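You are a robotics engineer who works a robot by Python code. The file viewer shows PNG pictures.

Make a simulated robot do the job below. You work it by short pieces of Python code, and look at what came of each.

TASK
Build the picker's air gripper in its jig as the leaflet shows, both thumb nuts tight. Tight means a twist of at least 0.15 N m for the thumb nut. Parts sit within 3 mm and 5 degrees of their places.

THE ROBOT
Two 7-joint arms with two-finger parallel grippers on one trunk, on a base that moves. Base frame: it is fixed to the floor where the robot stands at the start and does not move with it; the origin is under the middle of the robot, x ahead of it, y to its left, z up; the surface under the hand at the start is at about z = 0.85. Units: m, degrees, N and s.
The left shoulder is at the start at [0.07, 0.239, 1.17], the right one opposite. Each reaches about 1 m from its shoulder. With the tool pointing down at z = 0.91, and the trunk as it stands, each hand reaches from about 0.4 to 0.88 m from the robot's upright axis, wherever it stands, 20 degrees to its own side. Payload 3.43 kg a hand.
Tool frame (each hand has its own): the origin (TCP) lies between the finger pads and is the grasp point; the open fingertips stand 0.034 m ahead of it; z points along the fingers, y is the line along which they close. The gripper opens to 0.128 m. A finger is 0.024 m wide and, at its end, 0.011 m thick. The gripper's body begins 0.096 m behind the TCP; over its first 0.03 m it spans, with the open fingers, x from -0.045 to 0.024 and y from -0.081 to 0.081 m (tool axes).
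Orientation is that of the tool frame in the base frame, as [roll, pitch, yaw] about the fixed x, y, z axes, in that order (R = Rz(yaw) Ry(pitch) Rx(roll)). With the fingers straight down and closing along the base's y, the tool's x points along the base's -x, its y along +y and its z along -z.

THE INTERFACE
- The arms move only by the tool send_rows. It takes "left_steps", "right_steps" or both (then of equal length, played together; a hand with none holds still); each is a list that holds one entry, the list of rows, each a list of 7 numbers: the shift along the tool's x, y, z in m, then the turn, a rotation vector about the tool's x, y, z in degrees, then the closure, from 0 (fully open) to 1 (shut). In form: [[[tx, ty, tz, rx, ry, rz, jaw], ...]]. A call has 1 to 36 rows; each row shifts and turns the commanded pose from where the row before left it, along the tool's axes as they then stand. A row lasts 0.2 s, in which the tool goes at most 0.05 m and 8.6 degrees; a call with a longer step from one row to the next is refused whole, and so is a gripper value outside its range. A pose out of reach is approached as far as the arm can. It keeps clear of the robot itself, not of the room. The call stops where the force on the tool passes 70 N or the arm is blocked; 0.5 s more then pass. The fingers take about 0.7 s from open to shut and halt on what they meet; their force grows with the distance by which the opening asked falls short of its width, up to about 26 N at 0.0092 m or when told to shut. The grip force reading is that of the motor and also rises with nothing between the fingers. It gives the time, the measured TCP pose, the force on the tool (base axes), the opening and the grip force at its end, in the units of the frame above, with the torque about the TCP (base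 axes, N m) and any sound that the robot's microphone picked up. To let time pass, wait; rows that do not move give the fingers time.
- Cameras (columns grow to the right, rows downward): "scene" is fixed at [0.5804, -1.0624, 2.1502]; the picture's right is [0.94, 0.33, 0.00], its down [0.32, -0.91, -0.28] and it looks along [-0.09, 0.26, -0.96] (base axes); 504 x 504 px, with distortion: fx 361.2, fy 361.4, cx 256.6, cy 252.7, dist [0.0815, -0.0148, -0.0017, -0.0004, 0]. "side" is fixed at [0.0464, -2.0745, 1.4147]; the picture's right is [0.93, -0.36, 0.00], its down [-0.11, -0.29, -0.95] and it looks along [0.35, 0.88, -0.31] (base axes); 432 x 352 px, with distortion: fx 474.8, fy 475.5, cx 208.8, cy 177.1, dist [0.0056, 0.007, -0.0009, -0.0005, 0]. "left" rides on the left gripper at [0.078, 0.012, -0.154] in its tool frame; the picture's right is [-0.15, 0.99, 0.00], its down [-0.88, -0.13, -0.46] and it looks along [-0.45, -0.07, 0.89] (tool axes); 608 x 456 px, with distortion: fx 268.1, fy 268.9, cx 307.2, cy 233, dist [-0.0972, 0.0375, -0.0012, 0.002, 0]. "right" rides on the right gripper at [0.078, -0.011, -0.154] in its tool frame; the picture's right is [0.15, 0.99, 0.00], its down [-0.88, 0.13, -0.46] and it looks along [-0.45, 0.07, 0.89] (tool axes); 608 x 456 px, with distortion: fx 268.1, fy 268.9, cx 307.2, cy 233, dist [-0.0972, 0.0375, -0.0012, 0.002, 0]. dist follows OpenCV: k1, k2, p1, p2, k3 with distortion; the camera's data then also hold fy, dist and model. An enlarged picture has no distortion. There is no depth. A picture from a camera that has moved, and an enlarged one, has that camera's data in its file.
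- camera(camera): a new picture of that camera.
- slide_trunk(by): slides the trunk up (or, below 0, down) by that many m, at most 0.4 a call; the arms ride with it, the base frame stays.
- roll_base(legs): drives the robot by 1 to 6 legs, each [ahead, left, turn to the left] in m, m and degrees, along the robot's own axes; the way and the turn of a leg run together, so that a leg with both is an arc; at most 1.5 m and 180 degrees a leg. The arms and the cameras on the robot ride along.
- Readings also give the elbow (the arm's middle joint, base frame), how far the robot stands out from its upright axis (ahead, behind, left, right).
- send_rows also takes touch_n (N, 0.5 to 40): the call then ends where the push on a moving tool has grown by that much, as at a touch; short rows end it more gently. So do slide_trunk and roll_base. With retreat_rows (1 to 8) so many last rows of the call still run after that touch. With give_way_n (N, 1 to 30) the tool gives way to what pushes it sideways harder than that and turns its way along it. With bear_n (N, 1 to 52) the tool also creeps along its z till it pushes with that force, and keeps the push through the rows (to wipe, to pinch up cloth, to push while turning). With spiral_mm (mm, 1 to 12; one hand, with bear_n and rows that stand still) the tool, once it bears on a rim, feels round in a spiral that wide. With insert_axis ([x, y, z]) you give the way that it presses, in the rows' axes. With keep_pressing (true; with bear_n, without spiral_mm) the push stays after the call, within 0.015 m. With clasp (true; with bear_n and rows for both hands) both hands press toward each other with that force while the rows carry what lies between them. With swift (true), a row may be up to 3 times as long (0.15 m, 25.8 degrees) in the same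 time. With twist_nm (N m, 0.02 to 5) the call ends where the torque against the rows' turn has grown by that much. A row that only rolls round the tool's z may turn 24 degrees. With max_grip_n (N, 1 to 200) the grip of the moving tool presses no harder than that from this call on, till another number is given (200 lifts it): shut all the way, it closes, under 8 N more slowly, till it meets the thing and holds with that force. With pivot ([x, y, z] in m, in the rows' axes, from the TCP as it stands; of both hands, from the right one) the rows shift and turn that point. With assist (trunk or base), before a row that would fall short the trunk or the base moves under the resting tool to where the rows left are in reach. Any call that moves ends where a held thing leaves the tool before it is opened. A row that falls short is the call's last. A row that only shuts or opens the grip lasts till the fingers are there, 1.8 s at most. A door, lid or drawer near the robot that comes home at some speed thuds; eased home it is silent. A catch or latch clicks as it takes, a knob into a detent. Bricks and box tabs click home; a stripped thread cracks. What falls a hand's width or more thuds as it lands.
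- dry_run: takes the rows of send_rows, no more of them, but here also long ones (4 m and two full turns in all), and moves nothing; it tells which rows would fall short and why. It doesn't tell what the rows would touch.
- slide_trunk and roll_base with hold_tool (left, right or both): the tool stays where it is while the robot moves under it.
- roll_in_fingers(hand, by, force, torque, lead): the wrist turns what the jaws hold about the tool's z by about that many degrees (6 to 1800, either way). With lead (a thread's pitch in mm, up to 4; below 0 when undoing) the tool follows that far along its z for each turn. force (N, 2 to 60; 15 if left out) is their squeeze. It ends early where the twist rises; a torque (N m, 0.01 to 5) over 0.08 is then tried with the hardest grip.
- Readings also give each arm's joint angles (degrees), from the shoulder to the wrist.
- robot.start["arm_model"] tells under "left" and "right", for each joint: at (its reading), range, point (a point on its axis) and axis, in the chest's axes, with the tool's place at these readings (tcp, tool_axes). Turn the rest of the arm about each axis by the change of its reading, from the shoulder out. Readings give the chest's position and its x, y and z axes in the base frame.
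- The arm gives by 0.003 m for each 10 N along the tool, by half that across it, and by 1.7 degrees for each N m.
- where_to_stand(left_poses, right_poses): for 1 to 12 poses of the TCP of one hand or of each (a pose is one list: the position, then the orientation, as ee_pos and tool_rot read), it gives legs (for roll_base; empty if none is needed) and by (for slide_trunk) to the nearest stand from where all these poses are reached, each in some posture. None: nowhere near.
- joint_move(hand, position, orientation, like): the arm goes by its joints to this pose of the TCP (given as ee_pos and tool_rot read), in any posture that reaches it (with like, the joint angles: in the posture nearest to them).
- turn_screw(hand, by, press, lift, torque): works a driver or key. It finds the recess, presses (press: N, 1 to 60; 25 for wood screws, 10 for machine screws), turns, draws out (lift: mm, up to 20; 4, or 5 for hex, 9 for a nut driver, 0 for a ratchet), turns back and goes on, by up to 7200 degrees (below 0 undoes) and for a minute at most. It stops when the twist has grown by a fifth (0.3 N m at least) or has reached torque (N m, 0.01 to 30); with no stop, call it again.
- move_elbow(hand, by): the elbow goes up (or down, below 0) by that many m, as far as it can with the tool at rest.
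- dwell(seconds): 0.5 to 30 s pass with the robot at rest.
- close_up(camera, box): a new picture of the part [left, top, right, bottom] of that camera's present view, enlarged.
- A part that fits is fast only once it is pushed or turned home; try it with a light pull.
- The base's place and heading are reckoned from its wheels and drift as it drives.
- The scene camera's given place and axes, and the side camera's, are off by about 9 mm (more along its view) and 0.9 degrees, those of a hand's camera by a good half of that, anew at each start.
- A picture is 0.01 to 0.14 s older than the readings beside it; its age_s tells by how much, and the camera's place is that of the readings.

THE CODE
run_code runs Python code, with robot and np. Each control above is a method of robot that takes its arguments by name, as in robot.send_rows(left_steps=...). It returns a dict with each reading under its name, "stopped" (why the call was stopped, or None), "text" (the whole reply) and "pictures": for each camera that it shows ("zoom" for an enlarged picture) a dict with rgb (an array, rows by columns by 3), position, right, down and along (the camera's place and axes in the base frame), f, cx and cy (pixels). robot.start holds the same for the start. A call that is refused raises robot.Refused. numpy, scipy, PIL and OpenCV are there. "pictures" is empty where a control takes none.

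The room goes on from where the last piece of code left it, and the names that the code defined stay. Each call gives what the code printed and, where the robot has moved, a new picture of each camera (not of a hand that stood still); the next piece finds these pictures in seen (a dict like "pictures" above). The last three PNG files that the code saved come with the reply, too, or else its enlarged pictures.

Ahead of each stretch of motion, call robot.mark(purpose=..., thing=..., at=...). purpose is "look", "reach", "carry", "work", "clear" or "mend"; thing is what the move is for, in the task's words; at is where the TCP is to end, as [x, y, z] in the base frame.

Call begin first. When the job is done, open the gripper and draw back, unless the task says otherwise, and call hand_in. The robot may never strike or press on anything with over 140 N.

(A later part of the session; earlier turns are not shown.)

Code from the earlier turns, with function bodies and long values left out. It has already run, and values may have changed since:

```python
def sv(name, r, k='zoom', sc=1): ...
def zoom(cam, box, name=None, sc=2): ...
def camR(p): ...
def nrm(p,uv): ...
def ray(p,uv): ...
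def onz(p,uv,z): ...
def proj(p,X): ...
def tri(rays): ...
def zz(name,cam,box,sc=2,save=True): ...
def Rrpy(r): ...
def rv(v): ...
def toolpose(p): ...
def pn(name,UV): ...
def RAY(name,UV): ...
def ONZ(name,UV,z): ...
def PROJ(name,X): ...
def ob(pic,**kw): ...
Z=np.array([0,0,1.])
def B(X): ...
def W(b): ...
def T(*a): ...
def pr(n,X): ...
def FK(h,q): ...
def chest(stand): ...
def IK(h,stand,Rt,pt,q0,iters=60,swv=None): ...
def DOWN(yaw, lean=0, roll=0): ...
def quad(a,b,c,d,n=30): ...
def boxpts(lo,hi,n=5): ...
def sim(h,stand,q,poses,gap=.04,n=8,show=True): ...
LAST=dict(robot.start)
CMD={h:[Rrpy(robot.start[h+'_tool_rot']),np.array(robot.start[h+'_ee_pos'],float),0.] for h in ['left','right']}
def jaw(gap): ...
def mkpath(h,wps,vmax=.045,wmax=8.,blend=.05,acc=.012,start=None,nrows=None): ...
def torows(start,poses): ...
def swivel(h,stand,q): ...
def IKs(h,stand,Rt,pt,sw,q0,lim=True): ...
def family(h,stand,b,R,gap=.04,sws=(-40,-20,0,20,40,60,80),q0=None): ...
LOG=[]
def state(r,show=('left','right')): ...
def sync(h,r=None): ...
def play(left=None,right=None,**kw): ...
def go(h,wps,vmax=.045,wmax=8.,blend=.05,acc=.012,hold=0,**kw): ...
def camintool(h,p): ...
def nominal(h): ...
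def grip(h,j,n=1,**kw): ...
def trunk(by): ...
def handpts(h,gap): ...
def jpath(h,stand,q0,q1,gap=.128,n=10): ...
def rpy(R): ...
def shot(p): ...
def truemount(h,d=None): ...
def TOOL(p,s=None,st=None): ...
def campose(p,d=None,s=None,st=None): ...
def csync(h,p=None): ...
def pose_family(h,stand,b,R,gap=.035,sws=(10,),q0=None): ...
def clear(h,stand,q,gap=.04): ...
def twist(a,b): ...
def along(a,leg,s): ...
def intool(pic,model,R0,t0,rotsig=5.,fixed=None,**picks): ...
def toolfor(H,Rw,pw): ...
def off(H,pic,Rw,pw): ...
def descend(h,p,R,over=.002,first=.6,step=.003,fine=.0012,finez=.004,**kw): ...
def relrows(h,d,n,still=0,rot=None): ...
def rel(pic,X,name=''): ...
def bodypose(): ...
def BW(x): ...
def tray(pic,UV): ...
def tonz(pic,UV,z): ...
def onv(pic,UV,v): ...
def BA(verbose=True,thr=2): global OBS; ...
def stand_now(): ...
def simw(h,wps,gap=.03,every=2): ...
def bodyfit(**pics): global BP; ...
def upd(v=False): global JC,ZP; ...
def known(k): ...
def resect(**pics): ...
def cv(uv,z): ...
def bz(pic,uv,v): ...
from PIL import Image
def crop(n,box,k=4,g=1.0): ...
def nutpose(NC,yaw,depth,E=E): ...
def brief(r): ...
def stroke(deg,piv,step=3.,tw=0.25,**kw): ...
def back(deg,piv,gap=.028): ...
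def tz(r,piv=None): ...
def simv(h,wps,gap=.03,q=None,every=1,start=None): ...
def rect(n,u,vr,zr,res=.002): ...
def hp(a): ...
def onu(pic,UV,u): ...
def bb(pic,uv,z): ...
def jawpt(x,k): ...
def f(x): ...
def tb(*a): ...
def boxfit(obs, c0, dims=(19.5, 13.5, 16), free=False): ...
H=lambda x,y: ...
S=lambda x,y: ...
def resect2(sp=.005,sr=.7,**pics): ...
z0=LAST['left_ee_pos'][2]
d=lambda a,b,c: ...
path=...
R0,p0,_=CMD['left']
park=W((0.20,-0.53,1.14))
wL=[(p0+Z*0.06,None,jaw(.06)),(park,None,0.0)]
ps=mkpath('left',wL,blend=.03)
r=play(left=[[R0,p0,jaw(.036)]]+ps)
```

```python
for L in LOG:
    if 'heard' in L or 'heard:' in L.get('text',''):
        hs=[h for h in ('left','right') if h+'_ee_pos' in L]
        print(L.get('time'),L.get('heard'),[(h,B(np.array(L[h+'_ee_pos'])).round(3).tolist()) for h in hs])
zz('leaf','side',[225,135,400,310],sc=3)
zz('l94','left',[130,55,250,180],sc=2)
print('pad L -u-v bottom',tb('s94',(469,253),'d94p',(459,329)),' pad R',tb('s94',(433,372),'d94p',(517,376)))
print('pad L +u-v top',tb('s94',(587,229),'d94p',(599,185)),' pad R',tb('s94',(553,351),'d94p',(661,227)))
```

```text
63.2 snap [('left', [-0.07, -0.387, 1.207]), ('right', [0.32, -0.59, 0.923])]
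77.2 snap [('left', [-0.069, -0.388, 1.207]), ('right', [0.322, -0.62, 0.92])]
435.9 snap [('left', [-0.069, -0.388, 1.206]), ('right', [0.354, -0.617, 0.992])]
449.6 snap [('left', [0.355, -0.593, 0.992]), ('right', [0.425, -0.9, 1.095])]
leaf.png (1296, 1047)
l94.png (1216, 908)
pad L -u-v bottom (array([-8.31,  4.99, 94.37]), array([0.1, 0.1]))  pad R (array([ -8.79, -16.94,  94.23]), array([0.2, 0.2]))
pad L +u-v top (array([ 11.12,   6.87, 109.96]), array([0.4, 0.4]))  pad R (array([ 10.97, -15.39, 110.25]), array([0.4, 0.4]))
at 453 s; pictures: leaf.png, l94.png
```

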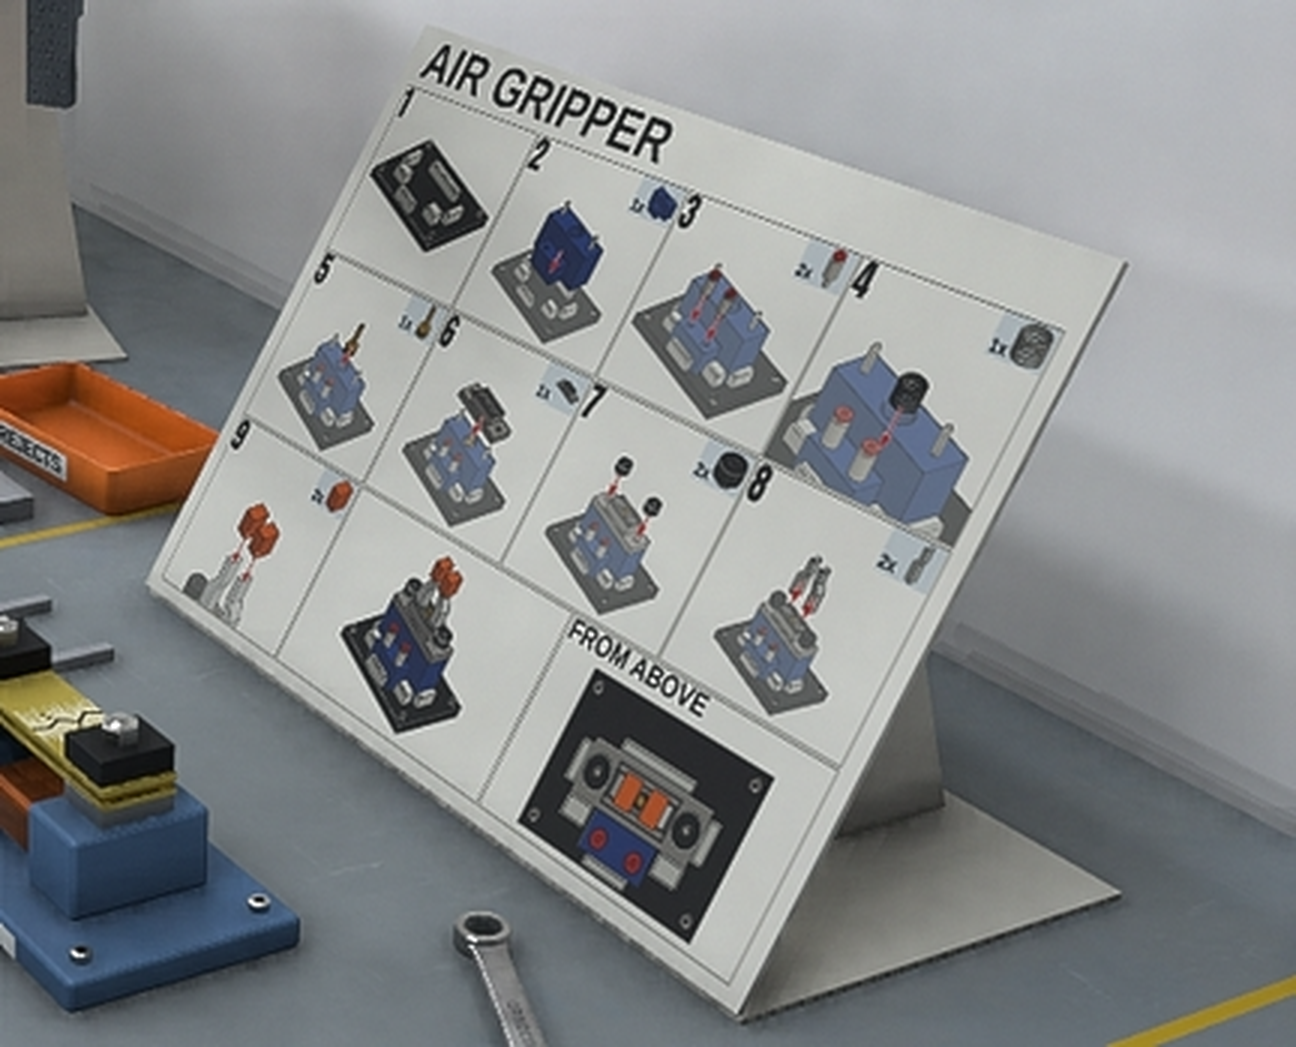

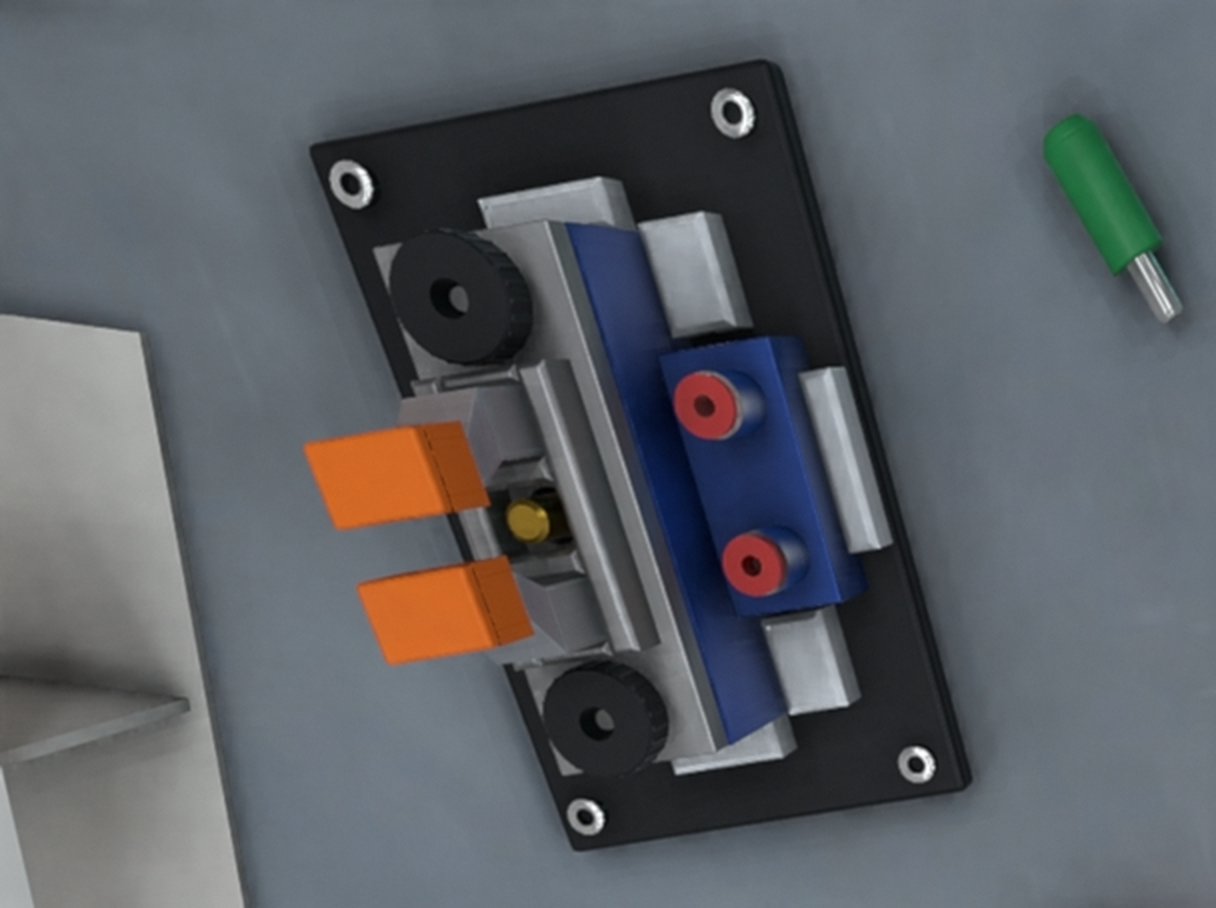

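```python
a=robot.start['pictures']['scene']['rgb']; b=robot.camera(camera='scene')['pictures']['scene']['rgb']
c=robot.start['pictures']['side']['rgb']; d_=robot.camera(camera='side')['pictures']['side']['rgb']
im=Image.fromarray(np.hstack([a[:,120:420],b[:,120:420]])); im.resize((im.width*2,im.height*2),Image.BICUBIC).save('cmp1.png')
im=Image.fromarray(np.hstack([c,d_])); im.resize((int(im.width*1.7),int(im.height*1.7)),Image.BICUBIC).save('cmp2.png')
```

```text
at 453 s; pictures: cmp1.png, cmp2.png
```

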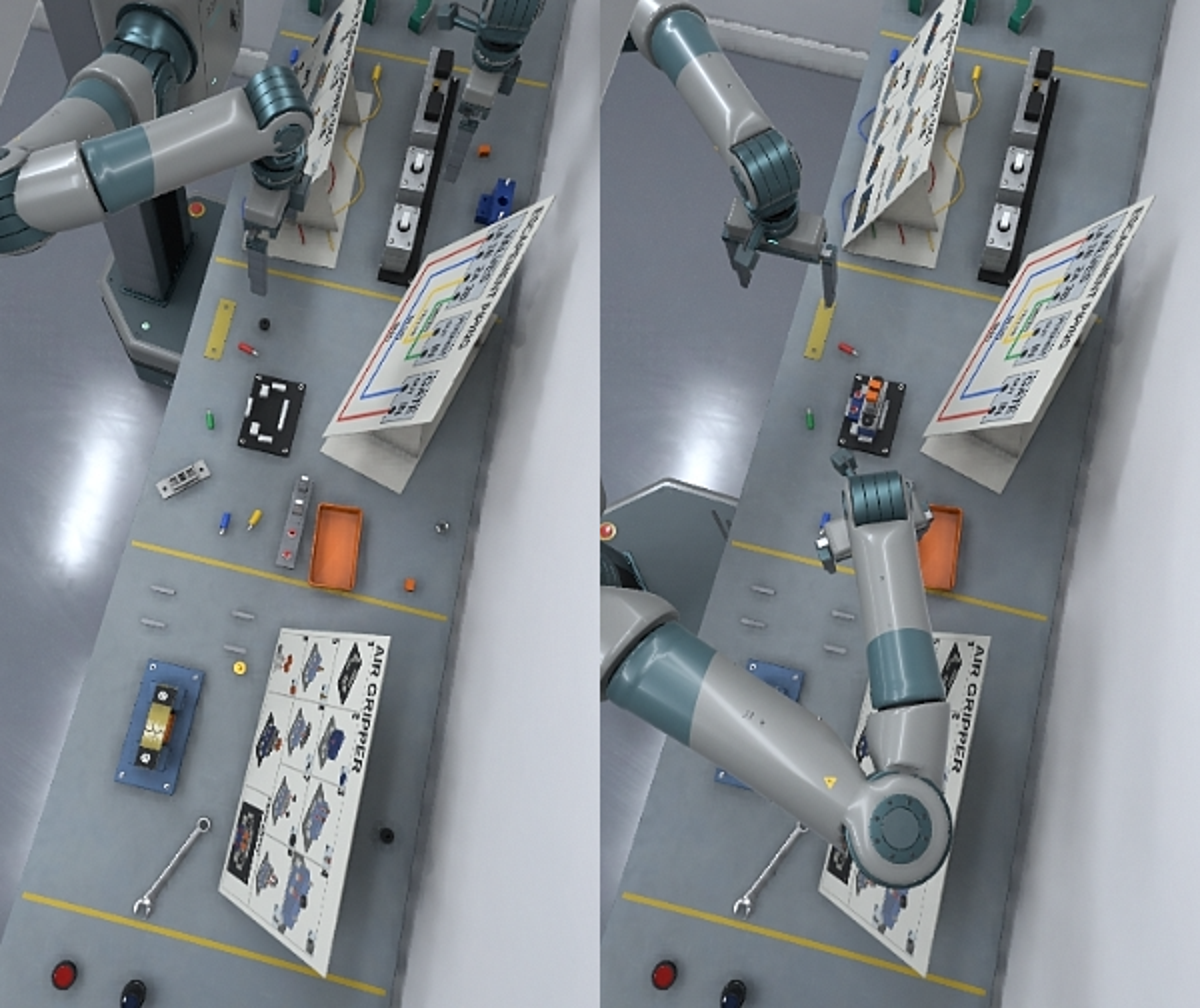

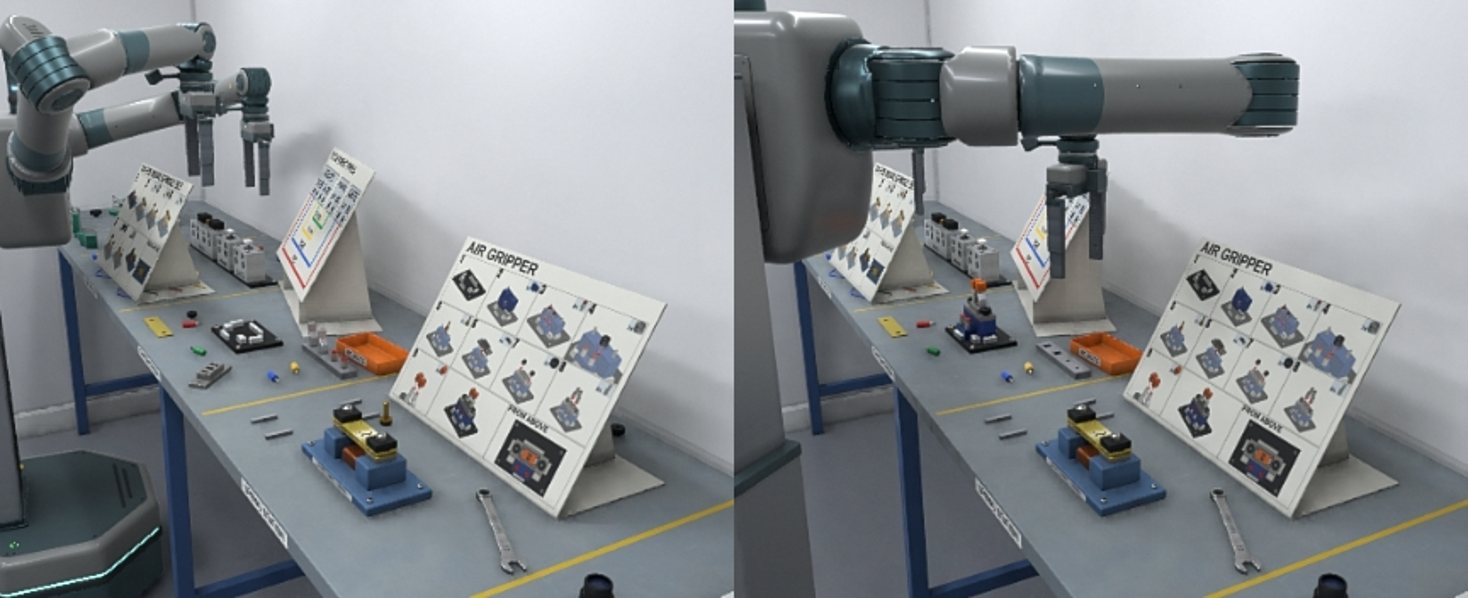

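Request:
hand_in()

```text
Handed in.
```

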